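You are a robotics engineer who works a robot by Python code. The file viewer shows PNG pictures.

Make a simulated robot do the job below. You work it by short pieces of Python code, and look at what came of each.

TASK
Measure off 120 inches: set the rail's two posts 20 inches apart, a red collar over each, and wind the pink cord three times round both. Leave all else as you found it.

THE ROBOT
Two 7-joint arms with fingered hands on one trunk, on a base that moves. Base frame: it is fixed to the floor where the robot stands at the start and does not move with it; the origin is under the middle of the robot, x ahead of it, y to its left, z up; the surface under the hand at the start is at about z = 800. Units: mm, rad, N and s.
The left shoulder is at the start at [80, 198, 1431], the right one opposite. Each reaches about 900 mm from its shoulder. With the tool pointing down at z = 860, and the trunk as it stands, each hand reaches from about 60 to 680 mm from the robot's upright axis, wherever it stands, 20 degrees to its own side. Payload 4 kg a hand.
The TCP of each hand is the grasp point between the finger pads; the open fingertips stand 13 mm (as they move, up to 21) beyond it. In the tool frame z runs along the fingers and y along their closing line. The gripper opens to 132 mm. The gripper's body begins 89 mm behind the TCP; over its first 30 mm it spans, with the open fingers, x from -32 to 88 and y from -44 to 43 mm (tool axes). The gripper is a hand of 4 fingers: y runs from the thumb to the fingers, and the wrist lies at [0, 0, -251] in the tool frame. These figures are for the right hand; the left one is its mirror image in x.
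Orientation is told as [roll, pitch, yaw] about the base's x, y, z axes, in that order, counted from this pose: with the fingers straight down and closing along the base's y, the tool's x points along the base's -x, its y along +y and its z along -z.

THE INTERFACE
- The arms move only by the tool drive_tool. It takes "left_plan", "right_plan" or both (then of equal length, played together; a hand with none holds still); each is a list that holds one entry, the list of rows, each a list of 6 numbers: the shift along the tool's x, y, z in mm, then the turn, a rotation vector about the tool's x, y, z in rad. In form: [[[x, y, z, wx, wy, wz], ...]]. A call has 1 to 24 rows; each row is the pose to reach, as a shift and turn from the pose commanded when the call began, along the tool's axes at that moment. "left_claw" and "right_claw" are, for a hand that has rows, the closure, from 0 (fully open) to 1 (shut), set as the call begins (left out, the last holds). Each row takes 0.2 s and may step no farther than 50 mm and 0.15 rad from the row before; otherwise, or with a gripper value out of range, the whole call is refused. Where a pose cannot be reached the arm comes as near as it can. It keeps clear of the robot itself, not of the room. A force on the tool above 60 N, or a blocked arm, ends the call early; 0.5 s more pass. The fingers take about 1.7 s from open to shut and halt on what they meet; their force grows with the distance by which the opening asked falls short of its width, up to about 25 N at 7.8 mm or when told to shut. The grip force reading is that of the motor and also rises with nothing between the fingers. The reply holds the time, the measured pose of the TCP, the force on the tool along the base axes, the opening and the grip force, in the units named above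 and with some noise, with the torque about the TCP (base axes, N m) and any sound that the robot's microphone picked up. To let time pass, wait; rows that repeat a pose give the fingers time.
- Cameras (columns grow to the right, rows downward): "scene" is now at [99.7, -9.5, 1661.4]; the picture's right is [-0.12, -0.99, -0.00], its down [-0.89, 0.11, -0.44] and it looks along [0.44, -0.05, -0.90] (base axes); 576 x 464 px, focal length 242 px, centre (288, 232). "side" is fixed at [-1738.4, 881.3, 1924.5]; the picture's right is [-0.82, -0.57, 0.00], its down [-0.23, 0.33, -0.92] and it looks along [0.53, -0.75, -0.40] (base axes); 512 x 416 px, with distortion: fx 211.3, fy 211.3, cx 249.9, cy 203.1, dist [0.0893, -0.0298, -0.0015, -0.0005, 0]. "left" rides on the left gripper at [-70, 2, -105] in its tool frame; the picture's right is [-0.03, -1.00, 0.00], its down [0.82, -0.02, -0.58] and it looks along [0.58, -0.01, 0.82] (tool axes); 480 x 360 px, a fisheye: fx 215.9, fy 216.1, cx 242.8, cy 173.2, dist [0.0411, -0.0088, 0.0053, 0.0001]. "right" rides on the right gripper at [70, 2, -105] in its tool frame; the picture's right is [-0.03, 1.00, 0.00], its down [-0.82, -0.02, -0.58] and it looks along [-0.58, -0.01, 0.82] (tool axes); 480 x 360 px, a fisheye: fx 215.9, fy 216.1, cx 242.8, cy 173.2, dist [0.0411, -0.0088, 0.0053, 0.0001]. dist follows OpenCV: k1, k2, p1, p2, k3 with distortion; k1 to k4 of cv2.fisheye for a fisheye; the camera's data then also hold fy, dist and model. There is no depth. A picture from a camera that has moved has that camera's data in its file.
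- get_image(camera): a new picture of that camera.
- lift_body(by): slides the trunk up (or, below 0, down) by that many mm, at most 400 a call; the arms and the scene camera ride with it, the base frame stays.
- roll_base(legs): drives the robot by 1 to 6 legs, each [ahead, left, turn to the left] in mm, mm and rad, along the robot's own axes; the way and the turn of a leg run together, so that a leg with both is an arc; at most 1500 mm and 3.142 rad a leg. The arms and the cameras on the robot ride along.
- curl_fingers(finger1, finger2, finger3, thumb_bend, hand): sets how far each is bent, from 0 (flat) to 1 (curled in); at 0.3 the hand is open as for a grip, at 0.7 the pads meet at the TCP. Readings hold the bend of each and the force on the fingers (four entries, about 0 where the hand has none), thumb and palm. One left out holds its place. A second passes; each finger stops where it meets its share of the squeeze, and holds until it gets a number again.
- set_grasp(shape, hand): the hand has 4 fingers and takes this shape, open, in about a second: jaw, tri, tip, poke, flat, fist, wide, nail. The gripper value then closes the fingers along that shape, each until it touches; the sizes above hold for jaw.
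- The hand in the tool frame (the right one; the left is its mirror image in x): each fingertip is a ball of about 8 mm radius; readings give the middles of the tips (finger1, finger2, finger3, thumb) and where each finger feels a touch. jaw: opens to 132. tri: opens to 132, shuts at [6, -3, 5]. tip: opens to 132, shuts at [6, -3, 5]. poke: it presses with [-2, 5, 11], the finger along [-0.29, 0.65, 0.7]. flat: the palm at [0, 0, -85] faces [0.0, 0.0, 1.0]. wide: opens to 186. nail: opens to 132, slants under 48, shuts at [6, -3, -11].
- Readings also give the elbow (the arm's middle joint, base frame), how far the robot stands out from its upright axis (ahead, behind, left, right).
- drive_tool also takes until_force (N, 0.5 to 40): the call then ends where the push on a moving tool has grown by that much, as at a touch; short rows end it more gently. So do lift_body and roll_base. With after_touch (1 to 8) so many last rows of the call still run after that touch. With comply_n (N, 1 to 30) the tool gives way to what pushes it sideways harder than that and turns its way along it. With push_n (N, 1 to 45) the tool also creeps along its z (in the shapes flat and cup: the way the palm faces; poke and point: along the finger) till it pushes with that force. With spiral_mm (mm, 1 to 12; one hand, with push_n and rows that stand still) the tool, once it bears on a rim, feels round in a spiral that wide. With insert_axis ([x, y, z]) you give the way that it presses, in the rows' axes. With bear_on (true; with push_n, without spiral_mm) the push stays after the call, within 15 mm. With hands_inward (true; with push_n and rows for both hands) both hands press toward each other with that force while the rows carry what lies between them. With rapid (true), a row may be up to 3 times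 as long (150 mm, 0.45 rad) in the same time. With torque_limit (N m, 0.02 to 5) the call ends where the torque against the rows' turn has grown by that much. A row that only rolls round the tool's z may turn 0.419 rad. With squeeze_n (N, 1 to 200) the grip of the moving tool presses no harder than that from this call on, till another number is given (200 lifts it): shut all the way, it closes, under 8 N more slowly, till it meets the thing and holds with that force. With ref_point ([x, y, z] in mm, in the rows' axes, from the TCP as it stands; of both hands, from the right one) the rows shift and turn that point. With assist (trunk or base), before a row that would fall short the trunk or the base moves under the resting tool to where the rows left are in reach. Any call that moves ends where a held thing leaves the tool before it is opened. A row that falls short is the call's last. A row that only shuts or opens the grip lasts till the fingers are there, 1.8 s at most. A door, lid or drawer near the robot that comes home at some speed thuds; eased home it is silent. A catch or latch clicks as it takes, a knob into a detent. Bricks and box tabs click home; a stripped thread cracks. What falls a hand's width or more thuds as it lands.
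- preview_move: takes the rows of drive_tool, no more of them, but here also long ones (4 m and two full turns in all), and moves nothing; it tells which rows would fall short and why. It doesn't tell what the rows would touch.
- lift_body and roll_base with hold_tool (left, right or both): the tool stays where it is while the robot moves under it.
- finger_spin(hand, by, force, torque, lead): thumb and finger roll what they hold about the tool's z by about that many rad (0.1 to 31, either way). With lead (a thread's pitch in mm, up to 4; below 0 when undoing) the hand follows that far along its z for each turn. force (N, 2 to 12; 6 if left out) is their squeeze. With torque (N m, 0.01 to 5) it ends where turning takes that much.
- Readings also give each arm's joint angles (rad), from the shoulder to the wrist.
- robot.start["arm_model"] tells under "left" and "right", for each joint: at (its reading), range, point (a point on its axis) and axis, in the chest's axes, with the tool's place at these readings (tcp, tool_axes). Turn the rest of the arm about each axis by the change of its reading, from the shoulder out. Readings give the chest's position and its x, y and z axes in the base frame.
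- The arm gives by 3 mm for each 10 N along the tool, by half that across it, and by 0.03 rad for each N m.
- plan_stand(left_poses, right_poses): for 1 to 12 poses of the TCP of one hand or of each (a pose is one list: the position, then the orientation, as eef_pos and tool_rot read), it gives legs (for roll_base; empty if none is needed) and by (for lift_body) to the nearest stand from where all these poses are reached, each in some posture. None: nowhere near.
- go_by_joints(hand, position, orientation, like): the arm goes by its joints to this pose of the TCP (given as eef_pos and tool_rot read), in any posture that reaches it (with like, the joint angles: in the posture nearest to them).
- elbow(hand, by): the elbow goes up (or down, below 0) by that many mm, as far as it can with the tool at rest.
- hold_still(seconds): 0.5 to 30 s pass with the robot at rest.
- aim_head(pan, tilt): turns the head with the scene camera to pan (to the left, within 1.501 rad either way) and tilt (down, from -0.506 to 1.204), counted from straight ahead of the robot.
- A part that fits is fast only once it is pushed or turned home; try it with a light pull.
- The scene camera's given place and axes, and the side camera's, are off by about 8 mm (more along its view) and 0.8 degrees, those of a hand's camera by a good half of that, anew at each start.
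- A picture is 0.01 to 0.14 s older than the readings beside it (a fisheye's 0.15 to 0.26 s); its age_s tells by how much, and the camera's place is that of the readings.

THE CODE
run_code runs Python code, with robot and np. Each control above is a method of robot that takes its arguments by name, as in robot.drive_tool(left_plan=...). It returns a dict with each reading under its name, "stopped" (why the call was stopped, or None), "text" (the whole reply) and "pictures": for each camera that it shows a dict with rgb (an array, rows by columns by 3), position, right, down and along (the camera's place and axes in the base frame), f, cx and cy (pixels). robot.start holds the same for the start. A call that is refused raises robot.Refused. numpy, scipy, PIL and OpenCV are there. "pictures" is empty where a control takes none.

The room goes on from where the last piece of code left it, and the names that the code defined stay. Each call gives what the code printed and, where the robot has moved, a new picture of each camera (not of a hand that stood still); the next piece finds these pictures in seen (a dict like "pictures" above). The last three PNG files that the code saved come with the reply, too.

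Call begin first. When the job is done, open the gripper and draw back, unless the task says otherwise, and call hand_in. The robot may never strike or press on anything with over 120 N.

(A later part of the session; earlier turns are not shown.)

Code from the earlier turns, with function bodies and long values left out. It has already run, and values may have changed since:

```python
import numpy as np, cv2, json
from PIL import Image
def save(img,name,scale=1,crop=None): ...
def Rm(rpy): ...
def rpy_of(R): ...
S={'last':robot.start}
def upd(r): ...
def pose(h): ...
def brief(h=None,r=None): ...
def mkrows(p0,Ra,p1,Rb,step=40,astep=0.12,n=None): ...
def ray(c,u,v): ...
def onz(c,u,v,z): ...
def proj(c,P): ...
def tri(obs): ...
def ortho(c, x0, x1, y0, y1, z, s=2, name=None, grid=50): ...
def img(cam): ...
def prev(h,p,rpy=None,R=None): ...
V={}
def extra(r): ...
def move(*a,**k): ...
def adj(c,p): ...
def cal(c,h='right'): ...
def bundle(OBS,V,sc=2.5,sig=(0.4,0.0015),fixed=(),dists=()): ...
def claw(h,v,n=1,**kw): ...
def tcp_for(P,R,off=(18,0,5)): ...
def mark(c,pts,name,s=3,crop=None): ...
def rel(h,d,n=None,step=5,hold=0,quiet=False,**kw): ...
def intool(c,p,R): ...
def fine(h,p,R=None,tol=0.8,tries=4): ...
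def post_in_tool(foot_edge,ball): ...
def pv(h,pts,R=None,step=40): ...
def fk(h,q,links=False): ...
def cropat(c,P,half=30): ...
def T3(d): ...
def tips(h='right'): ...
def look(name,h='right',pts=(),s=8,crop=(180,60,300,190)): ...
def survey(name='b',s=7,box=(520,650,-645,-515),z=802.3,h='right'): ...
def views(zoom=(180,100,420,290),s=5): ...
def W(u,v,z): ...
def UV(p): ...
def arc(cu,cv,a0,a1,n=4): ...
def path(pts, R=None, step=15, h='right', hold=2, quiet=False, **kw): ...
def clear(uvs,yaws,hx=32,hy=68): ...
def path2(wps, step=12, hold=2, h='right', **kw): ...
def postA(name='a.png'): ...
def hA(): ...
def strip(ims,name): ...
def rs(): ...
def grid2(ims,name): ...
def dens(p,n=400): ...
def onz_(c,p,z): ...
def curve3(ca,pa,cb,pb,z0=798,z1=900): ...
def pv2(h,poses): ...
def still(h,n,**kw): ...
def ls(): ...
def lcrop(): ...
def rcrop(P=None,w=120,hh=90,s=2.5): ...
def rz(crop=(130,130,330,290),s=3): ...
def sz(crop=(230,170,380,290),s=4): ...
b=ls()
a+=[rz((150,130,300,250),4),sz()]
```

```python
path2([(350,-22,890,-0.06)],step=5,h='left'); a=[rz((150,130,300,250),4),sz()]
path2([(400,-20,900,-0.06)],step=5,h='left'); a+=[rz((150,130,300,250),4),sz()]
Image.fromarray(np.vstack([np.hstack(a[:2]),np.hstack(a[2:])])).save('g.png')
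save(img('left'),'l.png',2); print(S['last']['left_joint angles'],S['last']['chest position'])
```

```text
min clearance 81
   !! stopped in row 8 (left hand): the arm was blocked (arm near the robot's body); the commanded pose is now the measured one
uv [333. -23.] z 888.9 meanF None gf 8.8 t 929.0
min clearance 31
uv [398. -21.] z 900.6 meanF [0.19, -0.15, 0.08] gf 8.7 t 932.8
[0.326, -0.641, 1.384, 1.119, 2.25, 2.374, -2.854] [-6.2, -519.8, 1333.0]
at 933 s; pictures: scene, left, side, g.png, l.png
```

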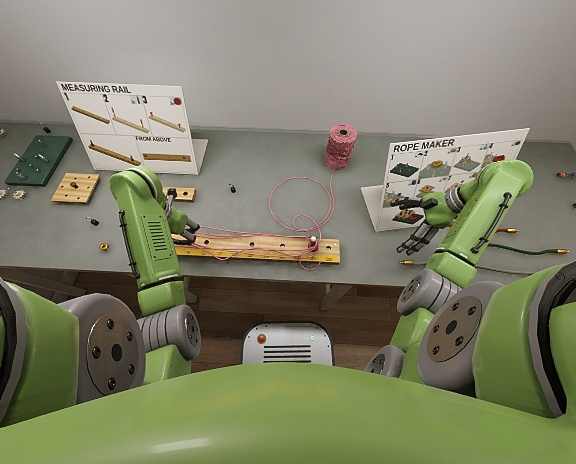

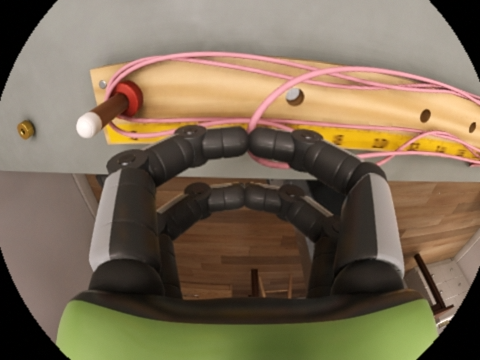

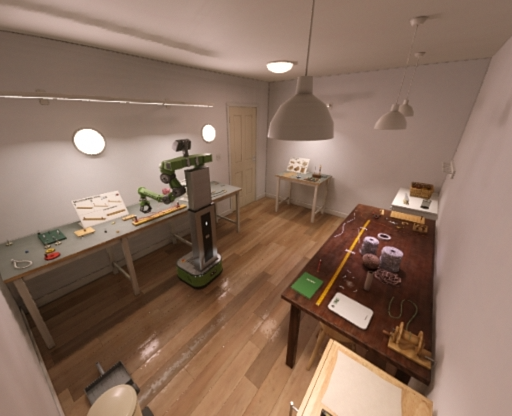

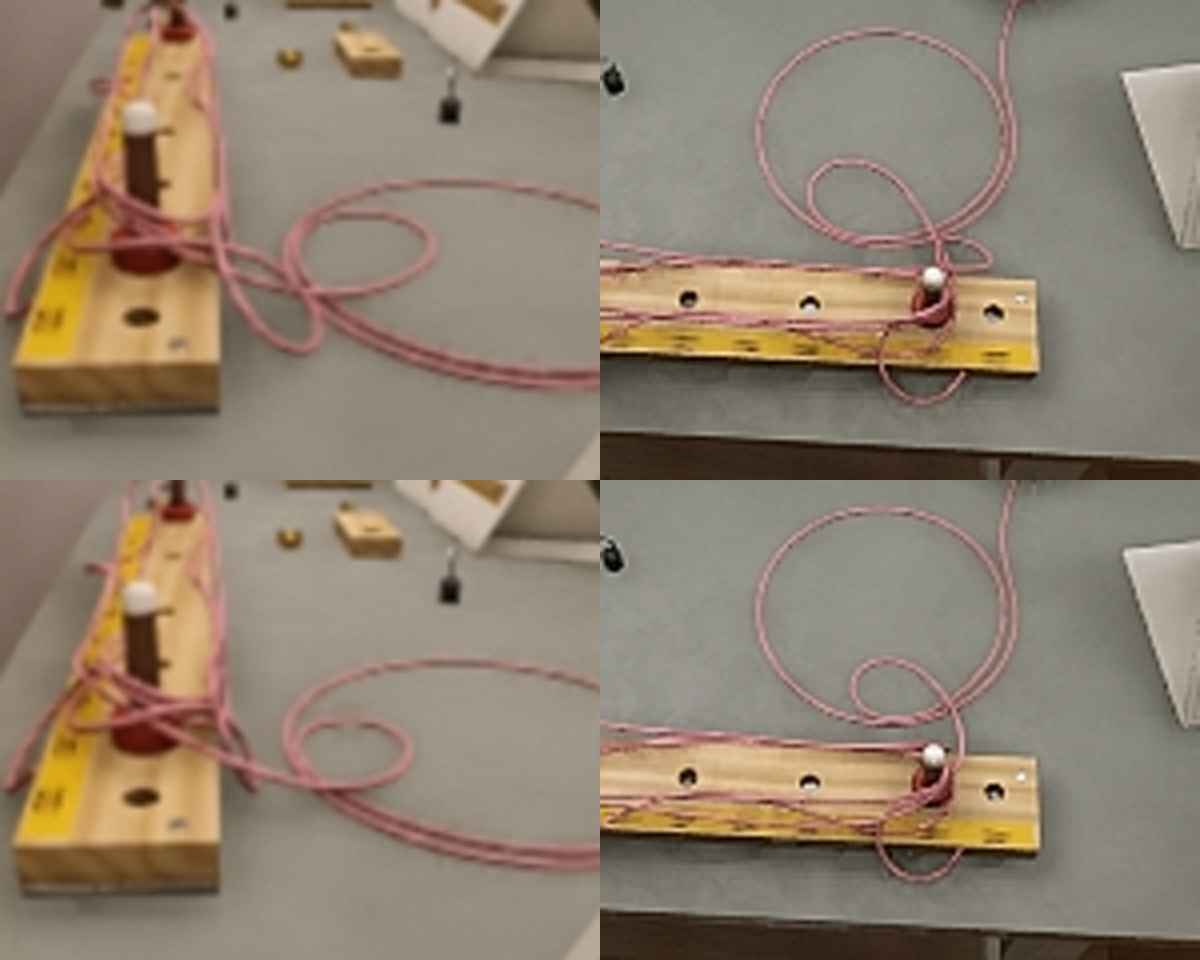

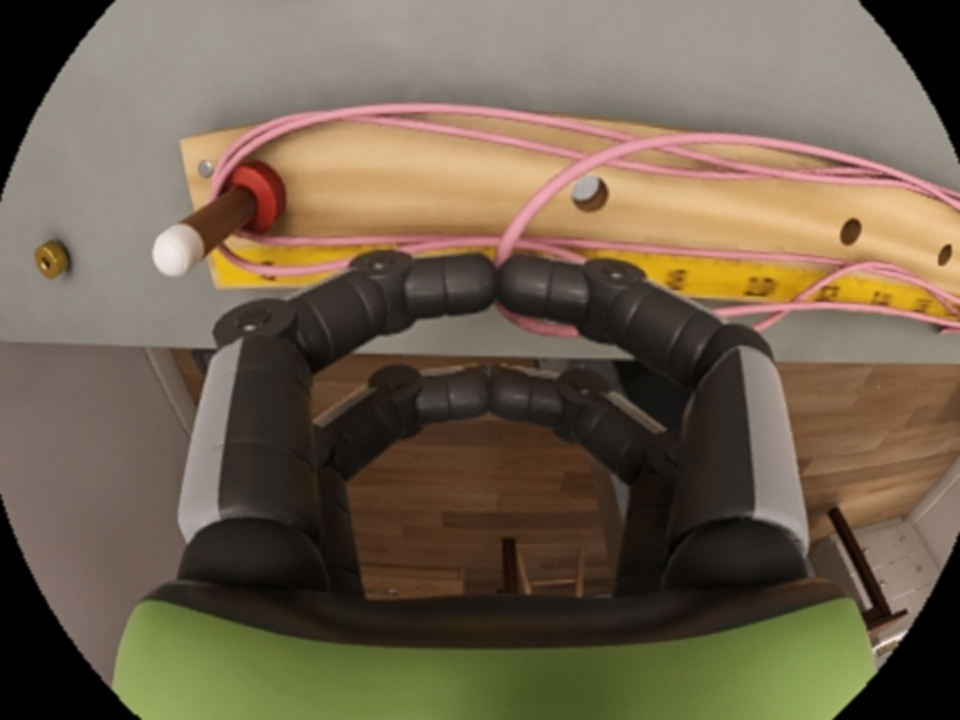

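```python
r=upd(robot.roll_base(legs=[[-35,235,0]],hold_tool='both')); print(r['stopped'], r['robot x, y, heading']); brief()
print(S['last']['left_joint angles'],S['last']['right_joint angles'],S['last']['chest position'])
print(pv2('left',[(W(440,-18,918),Rm([0,0,-0.06])),(W(594,-18,918),Rm([0,0,-0.06])),(W(594,-18,845),Rm([0,0,-0.06]))]))
a=[rz((150,130,300,250),4),sz((230,150,410,294),10/3)]
Image.fromarray(np.hstack(a)).save('g.png')
```

```text
None [-45.3, -277.9, 0.004]
left pos [395.2, -204.2, 901.5] rot [-0.004, 0.001, -0.059] F [0.1, -0.4, 0.8] T [-0.01, -0.02, 0.01] w 0.2 gf 8.9 stop None t 938.6
right pos [410.1, -854.5, 935.5] rot [-0.001, -0.449, 1.497] F [0.5, 0.6, -0.7] T [0.0, 0.0, -0.02] w 132.1 gf 0.0 stop None t 938.6
[-0.332, -0.408, 1.218, 1.089, 2.211, 2.436, -2.239] [0.934, 0.932, 0.222, 0.422, 1.255, -2.45, -2.997] [-42.7, -280.1, 1332.6]
every row is in reach
left fingertips at the last pose, as now bent (base frame): [[430.0, -12.0, 854.0], [394.0, -10.0, 854.0], [393.0, -20.0, 854.0], [429.0, -26.0, 854.0]]
at 939 s; pictures: scene, right, left, side, g.png
```

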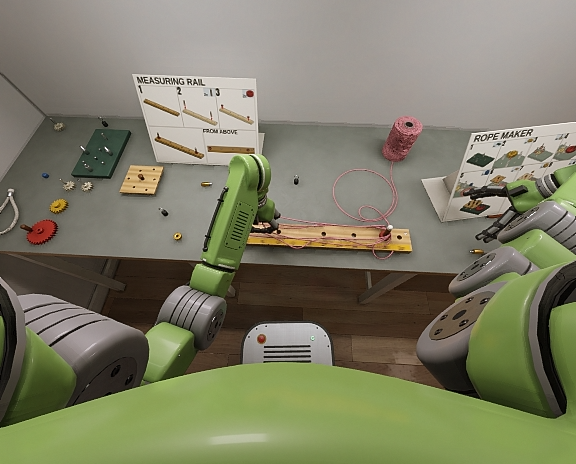

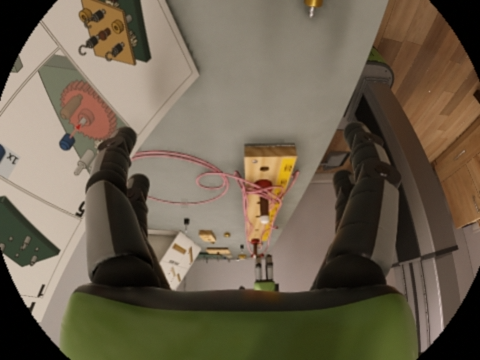

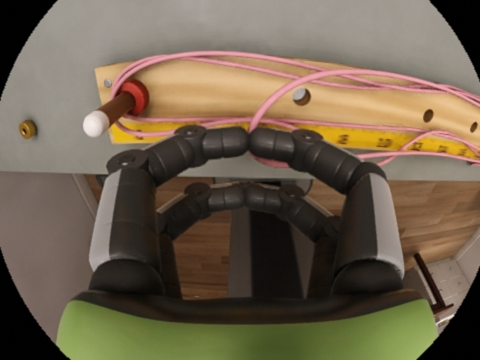

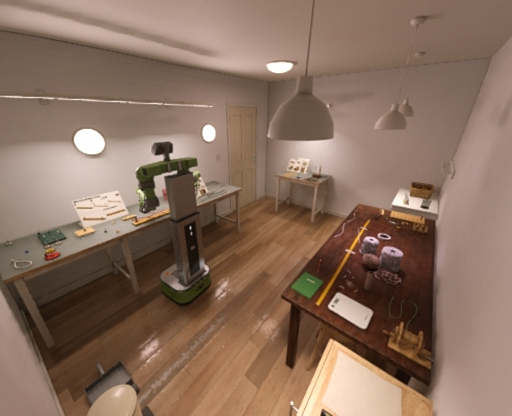

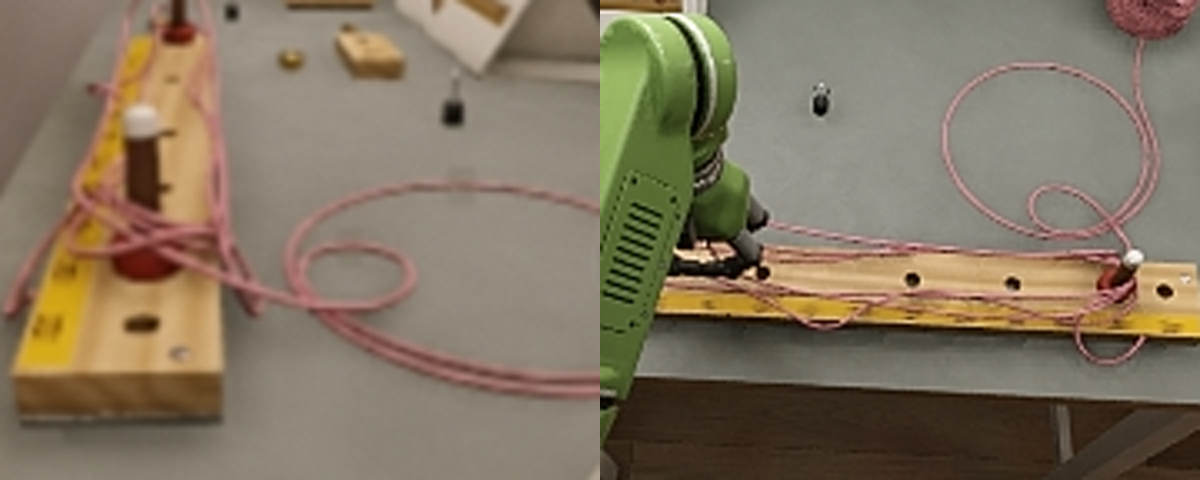

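```python
SC=(270,160,420,280)
path([W(415,-18,920),W(465,-18,920)],Rm([0,0,-0.06]),step=5,h='left',hold=3); a=[rz((150,130,300,250),4),sz(SC)]; b=ls()
path([W(515,-18,920)],Rm([0,0,-0.06]),step=5,h='left',hold=3,until_force=5); a+=[rz((150,130,300,250),4),sz(SC)]
Image.fromarray(np.vstack([np.hstack(a[:2]),np.hstack(a[2:])])).save('g.png')
grid2([b,ls()],'l.png'); print(S['last']['left_joint angles'],S['last']['chest position'])
```

```text
uv [463. -18.] z 919.3 F [0.5, -0.3, 0.7] meanF [0.09, -0.38, 0.11] gf 9.1 t 942.4
uv [517. -18.] z 919.8 F [0.2, 0.2, -0.7] meanF [0.43, -0.2, -0.09] gf 9.1 t 945.8
[-0.04, -0.496, 1.363, 1.042, 2.182, 2.464, -2.555] [-42.3, -280.2, 1332.8]
at 946 s; pictures: scene, left, side, g.png, l.png
```

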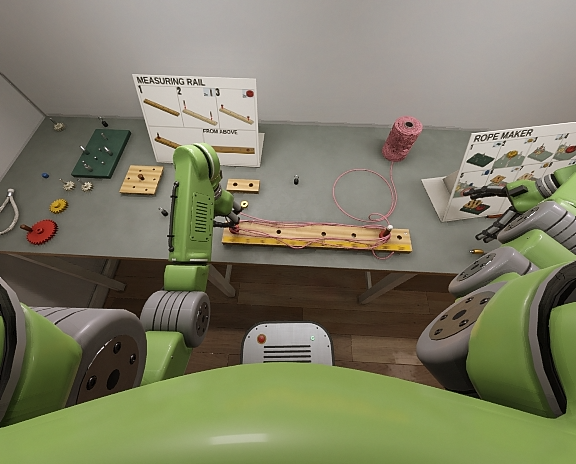

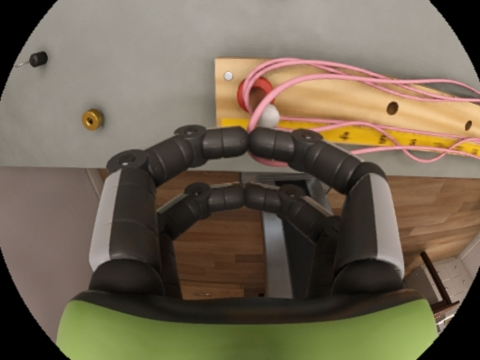

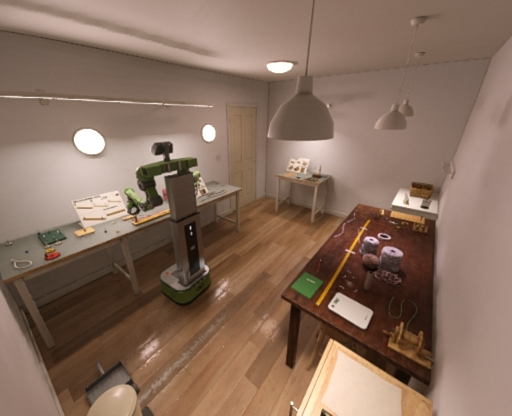

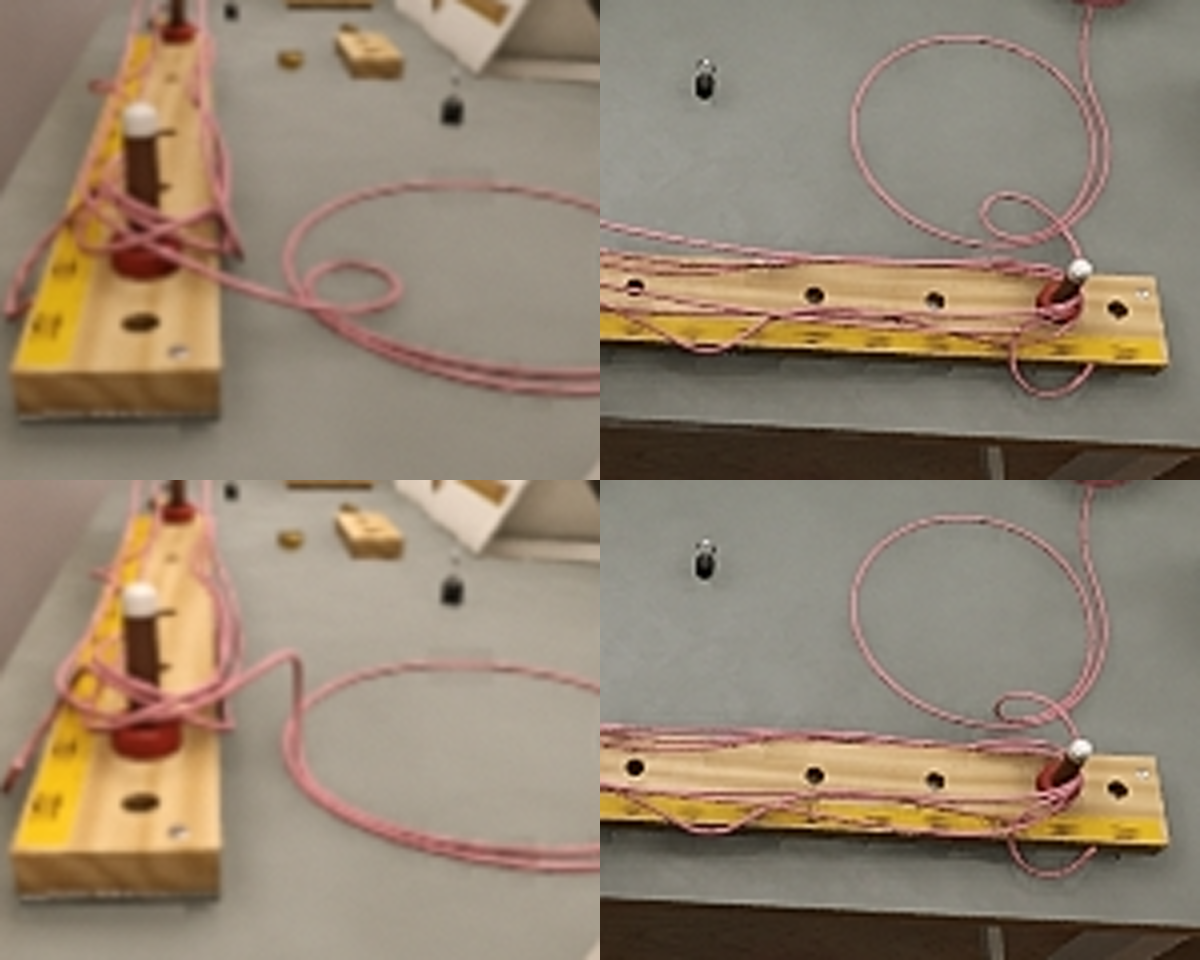

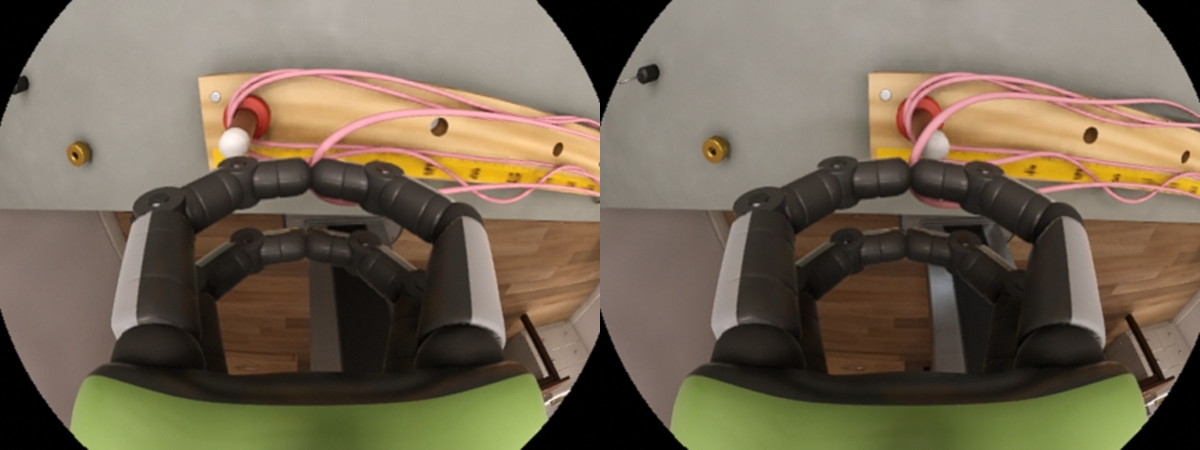

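```python
path([W(555,-14,918)],Rm([0,0,-0.06]),step=5,h='left',hold=3,until_force=5); a=[rz((150,130,300,250),4),sz(SC)]; b=ls()
path([W(590,-14,912)],Rm([0,0,-0.06]),step=5,h='left',hold=3,until_force=5); a+=[rz((150,130,300,250),4),sz(SC)]
Image.fromarray(np.vstack([np.hstack(a[:2]),np.hstack(a[2:])])).save('g.png')
grid2([b,ls()],'l.png'); print(S['last']['left_joint angles'],S['last']['chest position'])
```

```text
uv [553. -14.] z 917.4 F [0.1, 0.4, 0.2] meanF [0.17, 0.11, 0.0] gf 9.0 t 948.5
uv [592. -14.] z 912.3 F [-0.6, 0.2, -0.2] meanF [-0.14, 0.04, 0.37] gf 9.2 t 951.3
[0.162, -0.449, 1.346, 0.988, 2.234, 2.405, -2.709] [-42.3, -280.0, 1332.8]
at 952 s; pictures: scene, left, side, g.png, l.png
```

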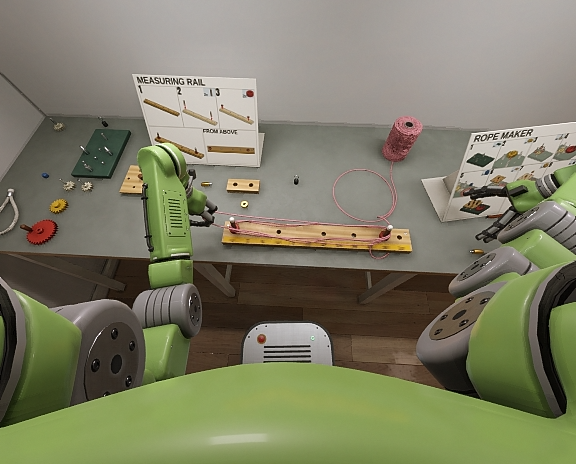

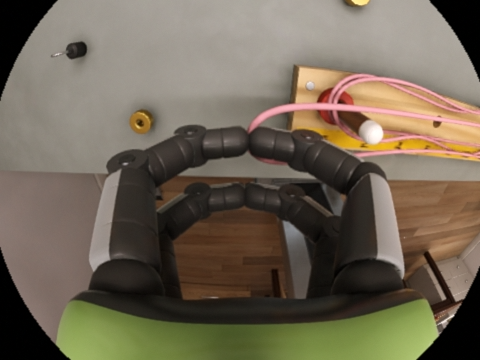

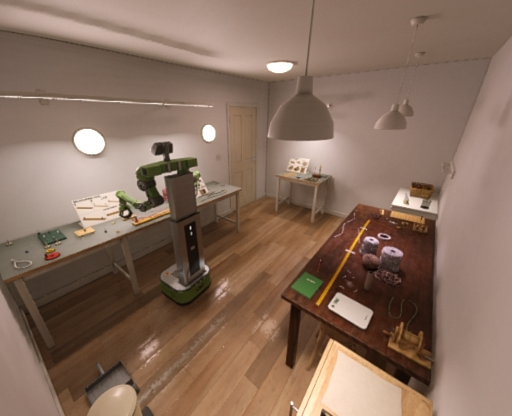

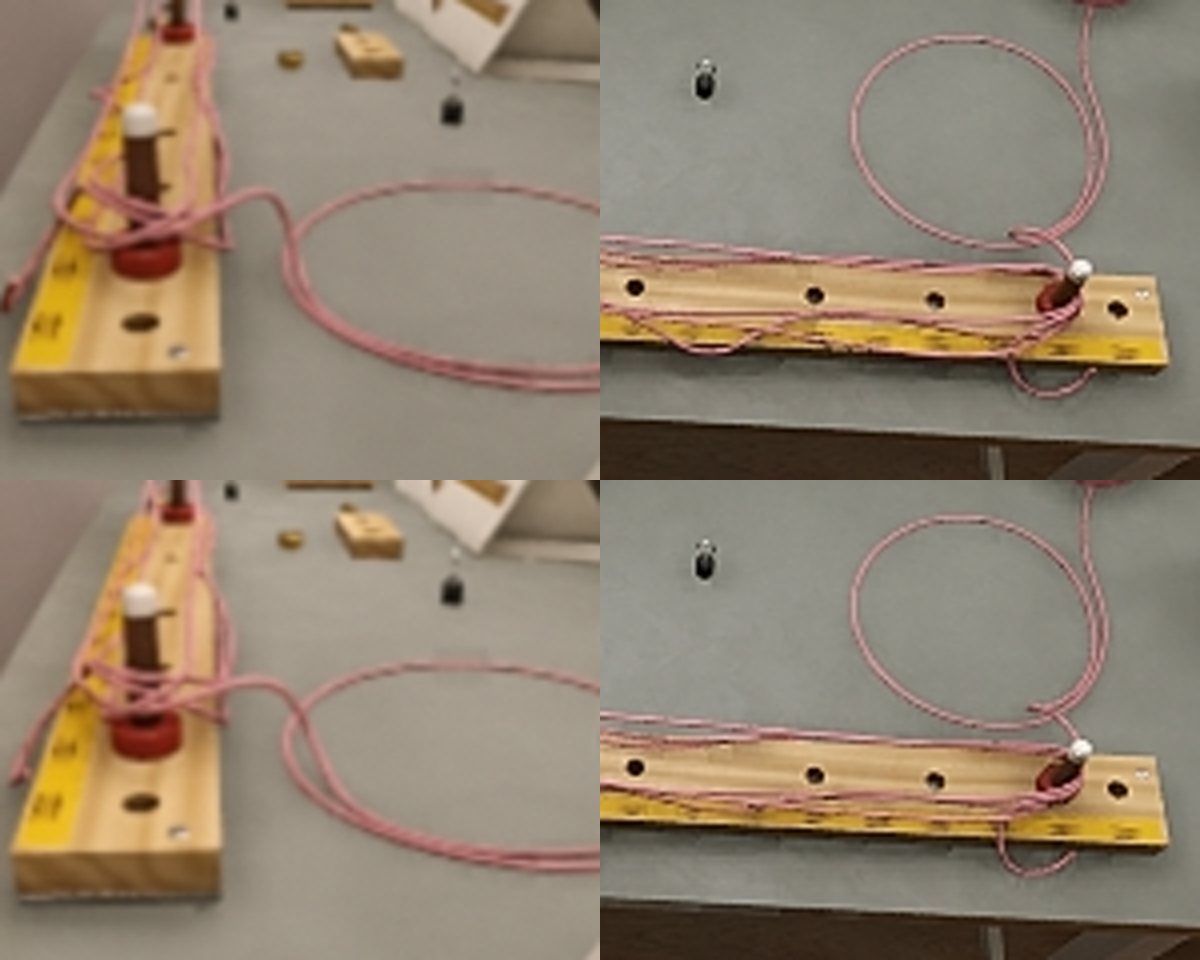

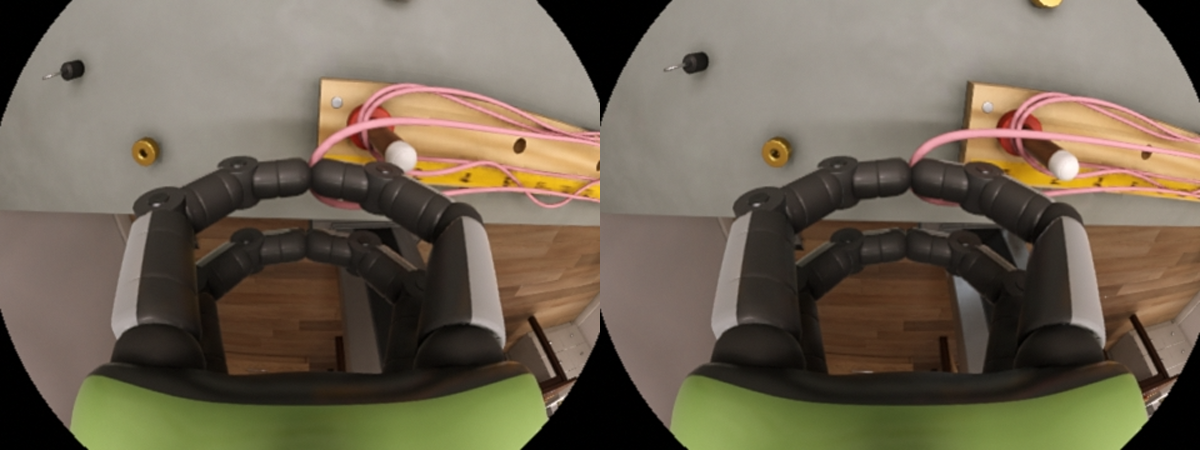

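```python
SA=(180,180,300,276)
a=[sz(SA,5)]
path([W(590,-14,880)],Rm([0,0,-0.06]),step=4,h='left',hold=2,until_force=4); a+=[sz(SA,5)]; b=ls()
path([W(590,-14,845)],Rm([0,0,-0.06]),step=4,h='left',hold=2,until_force=4); a+=[sz(SA,5),rz((150,130,300,250),4)]
Image.fromarray(np.vstack([np.hstack(a[:2]),np.hstack(a[2:])])).save('g.png')
grid2([b,ls()],'l.png'); print(S['last']['left_joint angles'],S['last']['chest position'])
```

```text
uv [590. -14.] z 880.2 F [-0.1, -0.2, -0.2] meanF [-0.29, 0.35, 0.5] gf 8.8 t 954.4
uv [590. -12.] z 845.0 F [-0.3, -0.1, -0.5] meanF [-0.03, -0.05, 0.29] gf 9.2 t 957.0
[0.154, -0.38, 1.122, 1.009, 2.379, 2.183, -2.557] [-42.2, -279.9, 1332.8]
at 957 s; pictures: scene, left, side, g.png, l.png
```

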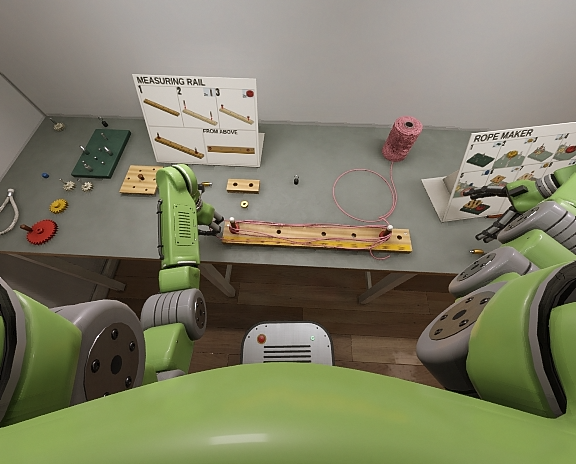

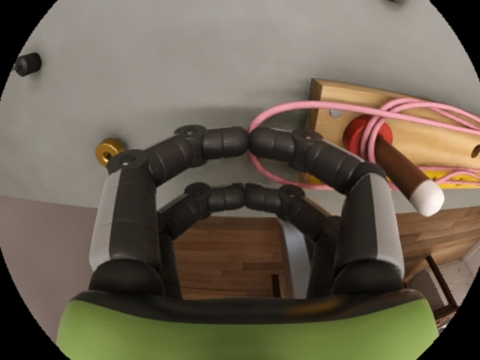

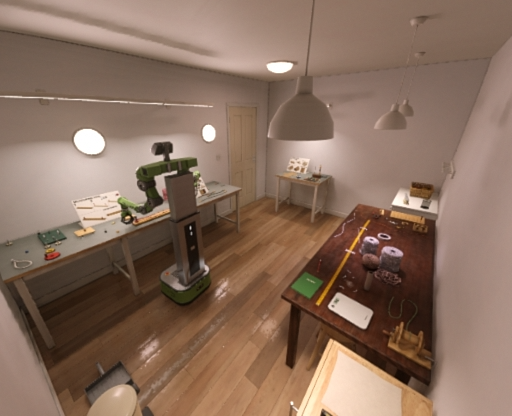

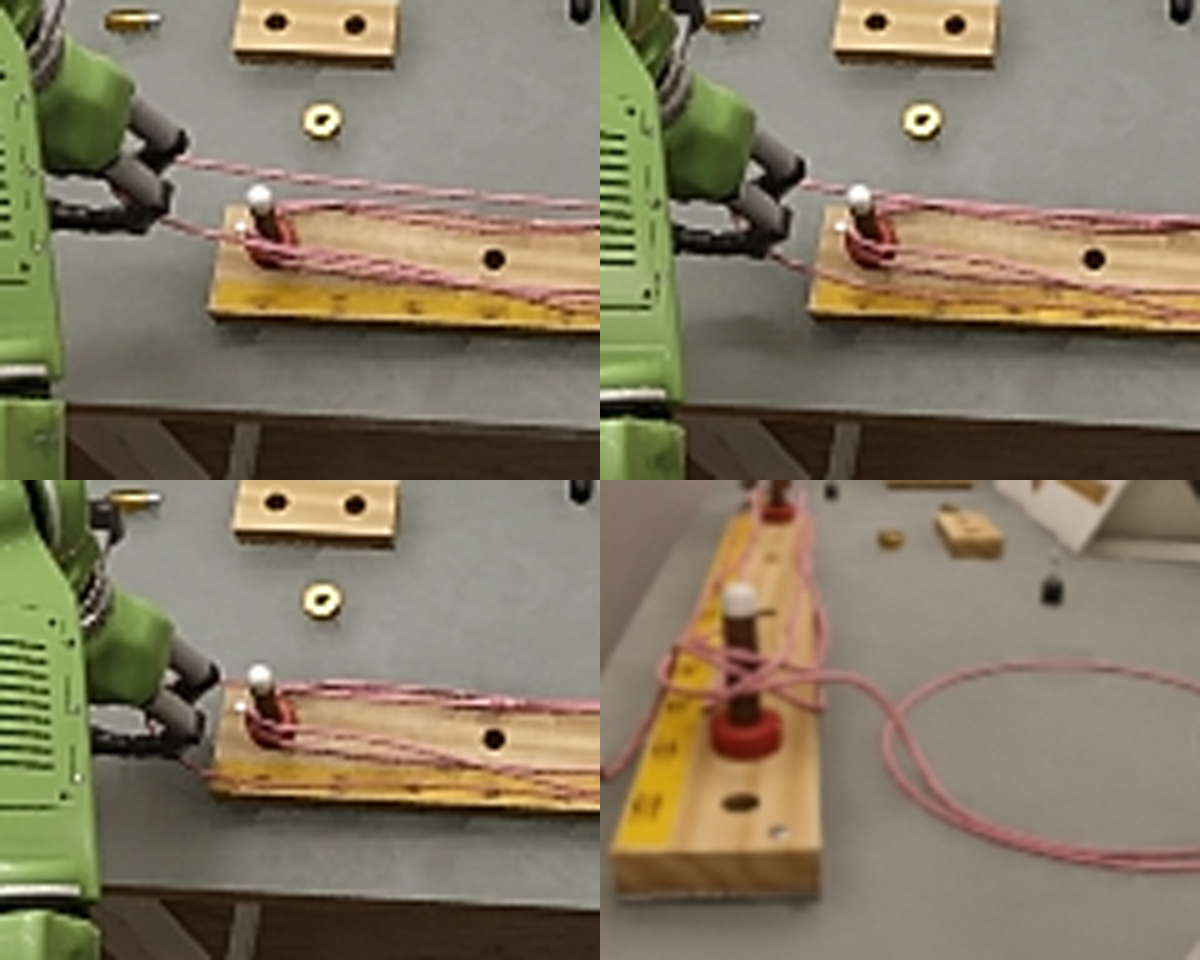

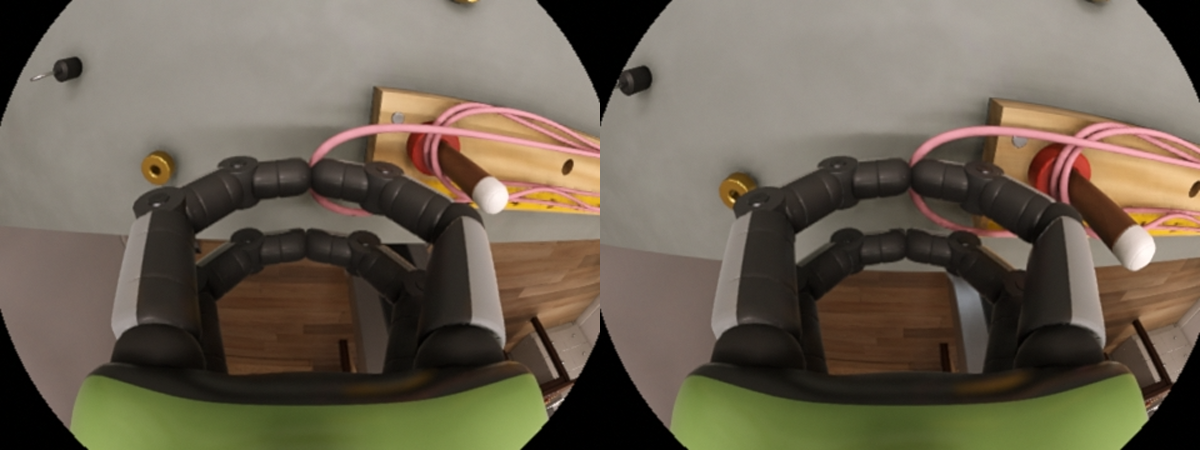

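```python
move('right',[410,-760,915],R=Rm([0,-0.35,1.25]),step=10,hold=3)
c=img('right'); V['Bs']=c; a=[cv2.resize(np.asarray(c['rgb']).astype(np.uint8)[::-1,::-1][60:300,100:400],None,fx=4,fy=4,interpolation=cv2.INTER_CUBIC)]
Image.fromarray(a[0]).save('a.png')
move('right',[400,-680,975],R=Rm([0,0,0.3]),step=12,hold=1)
move('right',[385,-625,950],R=Rm([0,0,0]),step=12,hold=3)
c=img('right'); V['Bt']=c; save(c,'r.png',2.5)
ortho(cal(c,'right'),300,600,-760,-460,850,s=3,name='o.png',grid=50)
```

```text
right pos [411.5, -760.4, 911.7] rot [-0.003, -0.351, 1.251] F [-0.3, 0.0, 0.1] T [0.01, 0.02, 0.01] w 132.1 gf 0.0 stop None t 959.7
right pos [397.5, -677.7, 976.1] rot [-0.002, 0.007, 0.294] F [-1.1, 0.8, -0.7] T [-0.01, 0.0, 0.01] w 132.1 gf 0.0 stop None t 962.1
right pos [385.7, -624.0, 949.6] rot [0.006, -0.003, 0.007] F [0.6, -0.5, 0.8] T [0.0, 0.0, -0.02] w 132.1 gf 0.0 stop None t 963.9
at 964 s; pictures: scene, right, side, a.png, r.png, o.png
```

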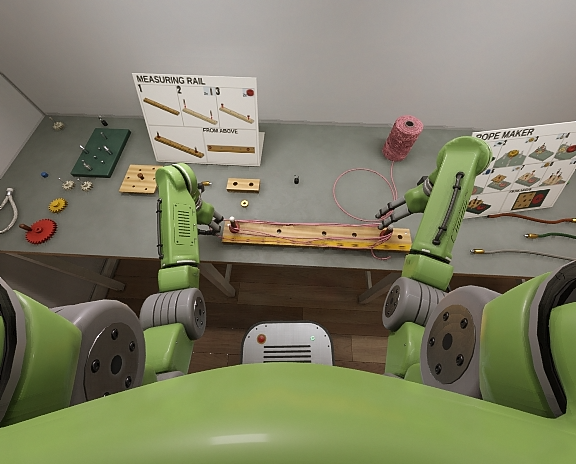

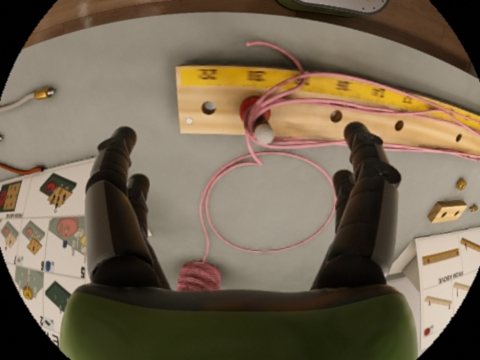

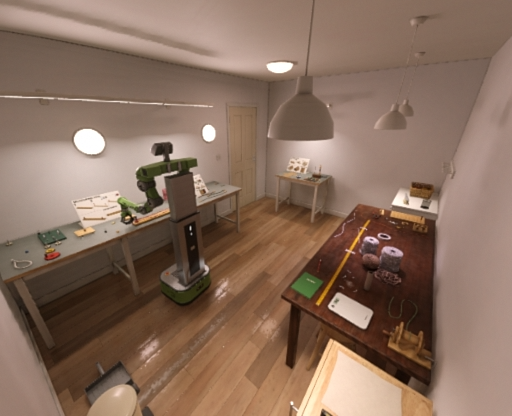

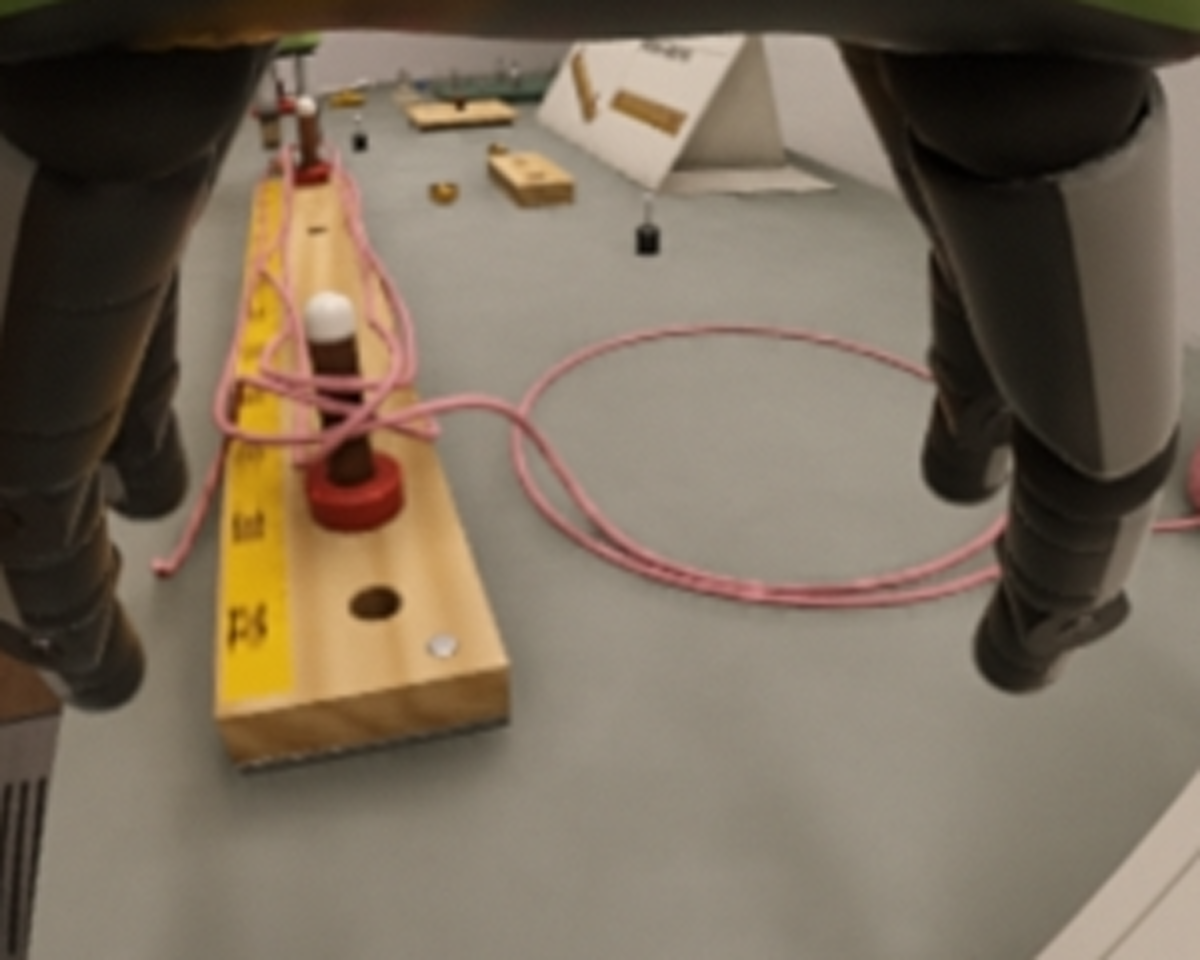

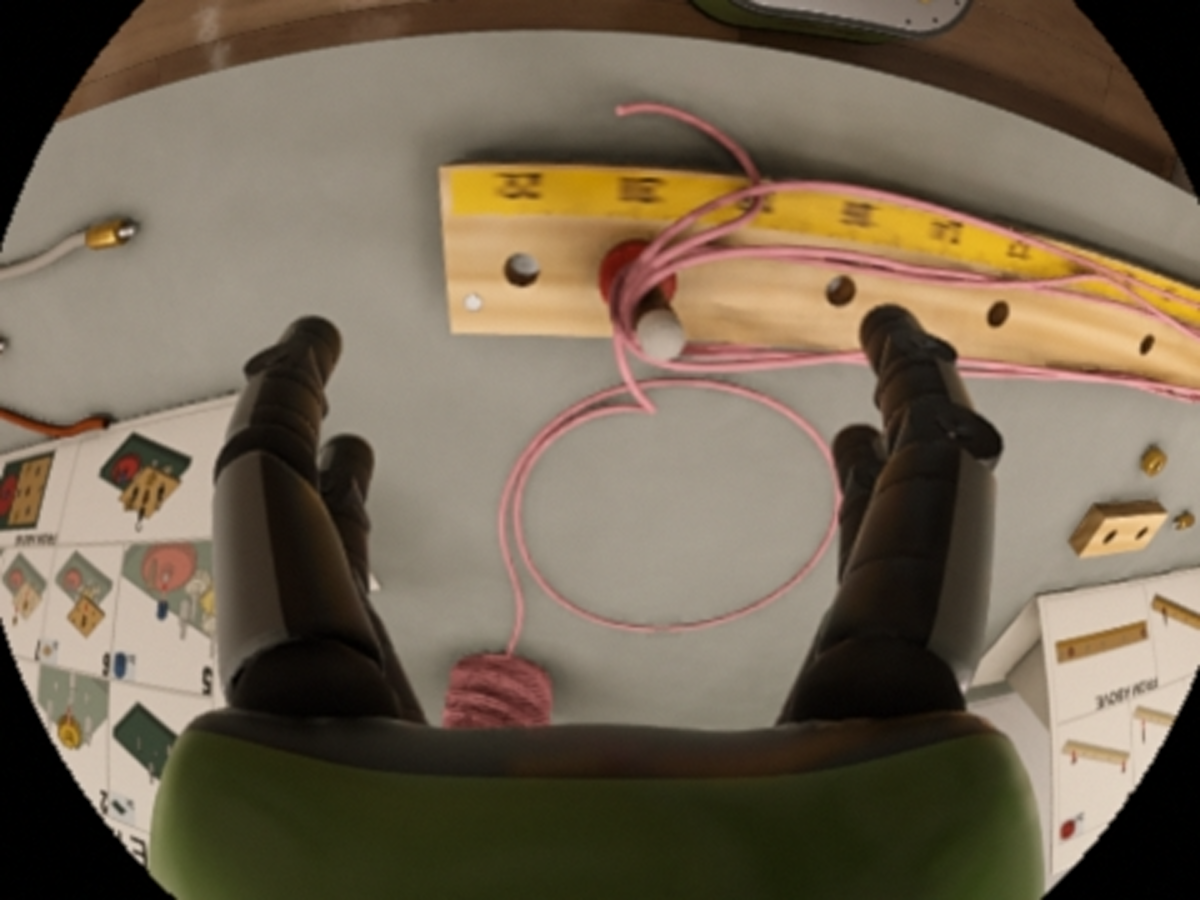

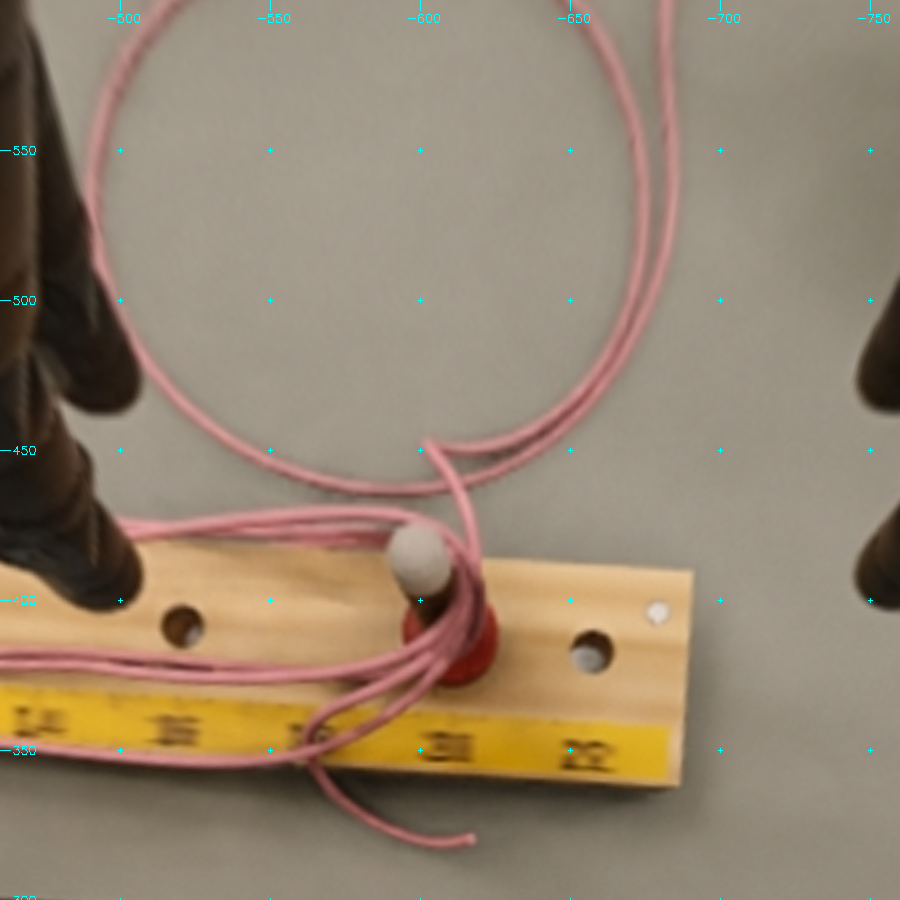

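```python
cs=cal(V['Bs'],'right'); ct=cal(V['Bt'],'right')
def unflip(p): # a.png coords -> raw px
    x=(p[0]+.5)/4-.5+100; y=(p[1]+.5)/4-.5+60; return np.array([479-x,359-y])
side=np.array([unflip(p) for p in [(380,424),(410,413),(440,404),(470,401),(500,405),(525,418),(545,448),(570,490),(600,530),(640,558)]])
from scipy.interpolate import interp1d
sd=interp1d(np.arange(len(side)),side,axis=0)(np.linspace(0,len(side)-1,400))
for p in [(617,335),(622,360),(632,383),(643,399),(653,410),(630,409),(600,411),(570,424)]:
    px=(np.array(p)+.5)/2.5-.5; best=None
    for z in np.arange(803,885,0.5):
        Q=onz_(ct,px,z); d=np.linalg.norm(sd-proj(cs,Q),axis=1).min()
        if best is None or d<best[0]: best=(d,Q)
    print(p,best[1].round(1),round(best[0],2))
print(proj(cs,W(0,0,900)),unflip((330,295)),proj(ct,W(0,0,897))*2.5)
```

```text
(617, 335) [ 408.  -618.8  861.5] 0.11
(622, 360) [ 419.2 -616.7  862. ] 0.06
(632, 383) [ 431.8 -612.3  859.5] 0.04
(643, 399) [ 443.7 -606.9  853.5] 0.12
(653, 410) [ 456.8 -601.   842.5] 0.05
(630, 409) [ 459.9 -611.8  836.5] 0.02
(600, 411) [ 454.9 -626.6  845.5] 0.03
(570, 424) [ 447.5 -639.6  867. ] 2.97
[297.4  223.71] [296.88 225.62] [644.58 336.77]
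at 964 s; pictures: none, as the robot has not moved
```

```python
PF=np.array([441,-608.3,855.2]); Rf=Rm([0,0,0.05]); offR=(18,0,-11)
T=tcp_for(PF+[0,0,2],Rf,offR); print(T)
move('right',[T[0],T[1],935],R=Rf,step=10,hold=1,right_claw=0.85)
move('right',T+[0,0,22],R=Rf,step=6,hold=3,until_force=3)
c=img('right'); mark(cal(c,'right'),[PF,np.array([431.8,-612.3,859.5]),np.array([456.8,-601,842.5])],'r.png',4,(110,20,390,250))
print(S['last']['right_joint angles'],S['last']['chest position'])
```

```text
[ 458.98 -607.4   846.2 ]
right pos [459.7, -608.3, 935.5] rot [0.0, 0.004, 0.044] F [0.4, -1.1, 0.2] T [-0.04, 0.02, -0.05] w 18.2 gf 0.1 stop None t 966.8
right pos [458.6, -609.1, 868.2] rot [-0.001, -0.005, 0.052] F [-0.3, 0.3, -0.3] T [-0.02, 0.01, 0.02] w 18.6 gf 0.1 stop None t 970.2
[0.316, -0.159, 1.15, 0.756, 0.759, -2.168, -1.176] [-42.6, -277.8, 1329.1]
at 970 s; pictures: scene, right, side, r.png
```

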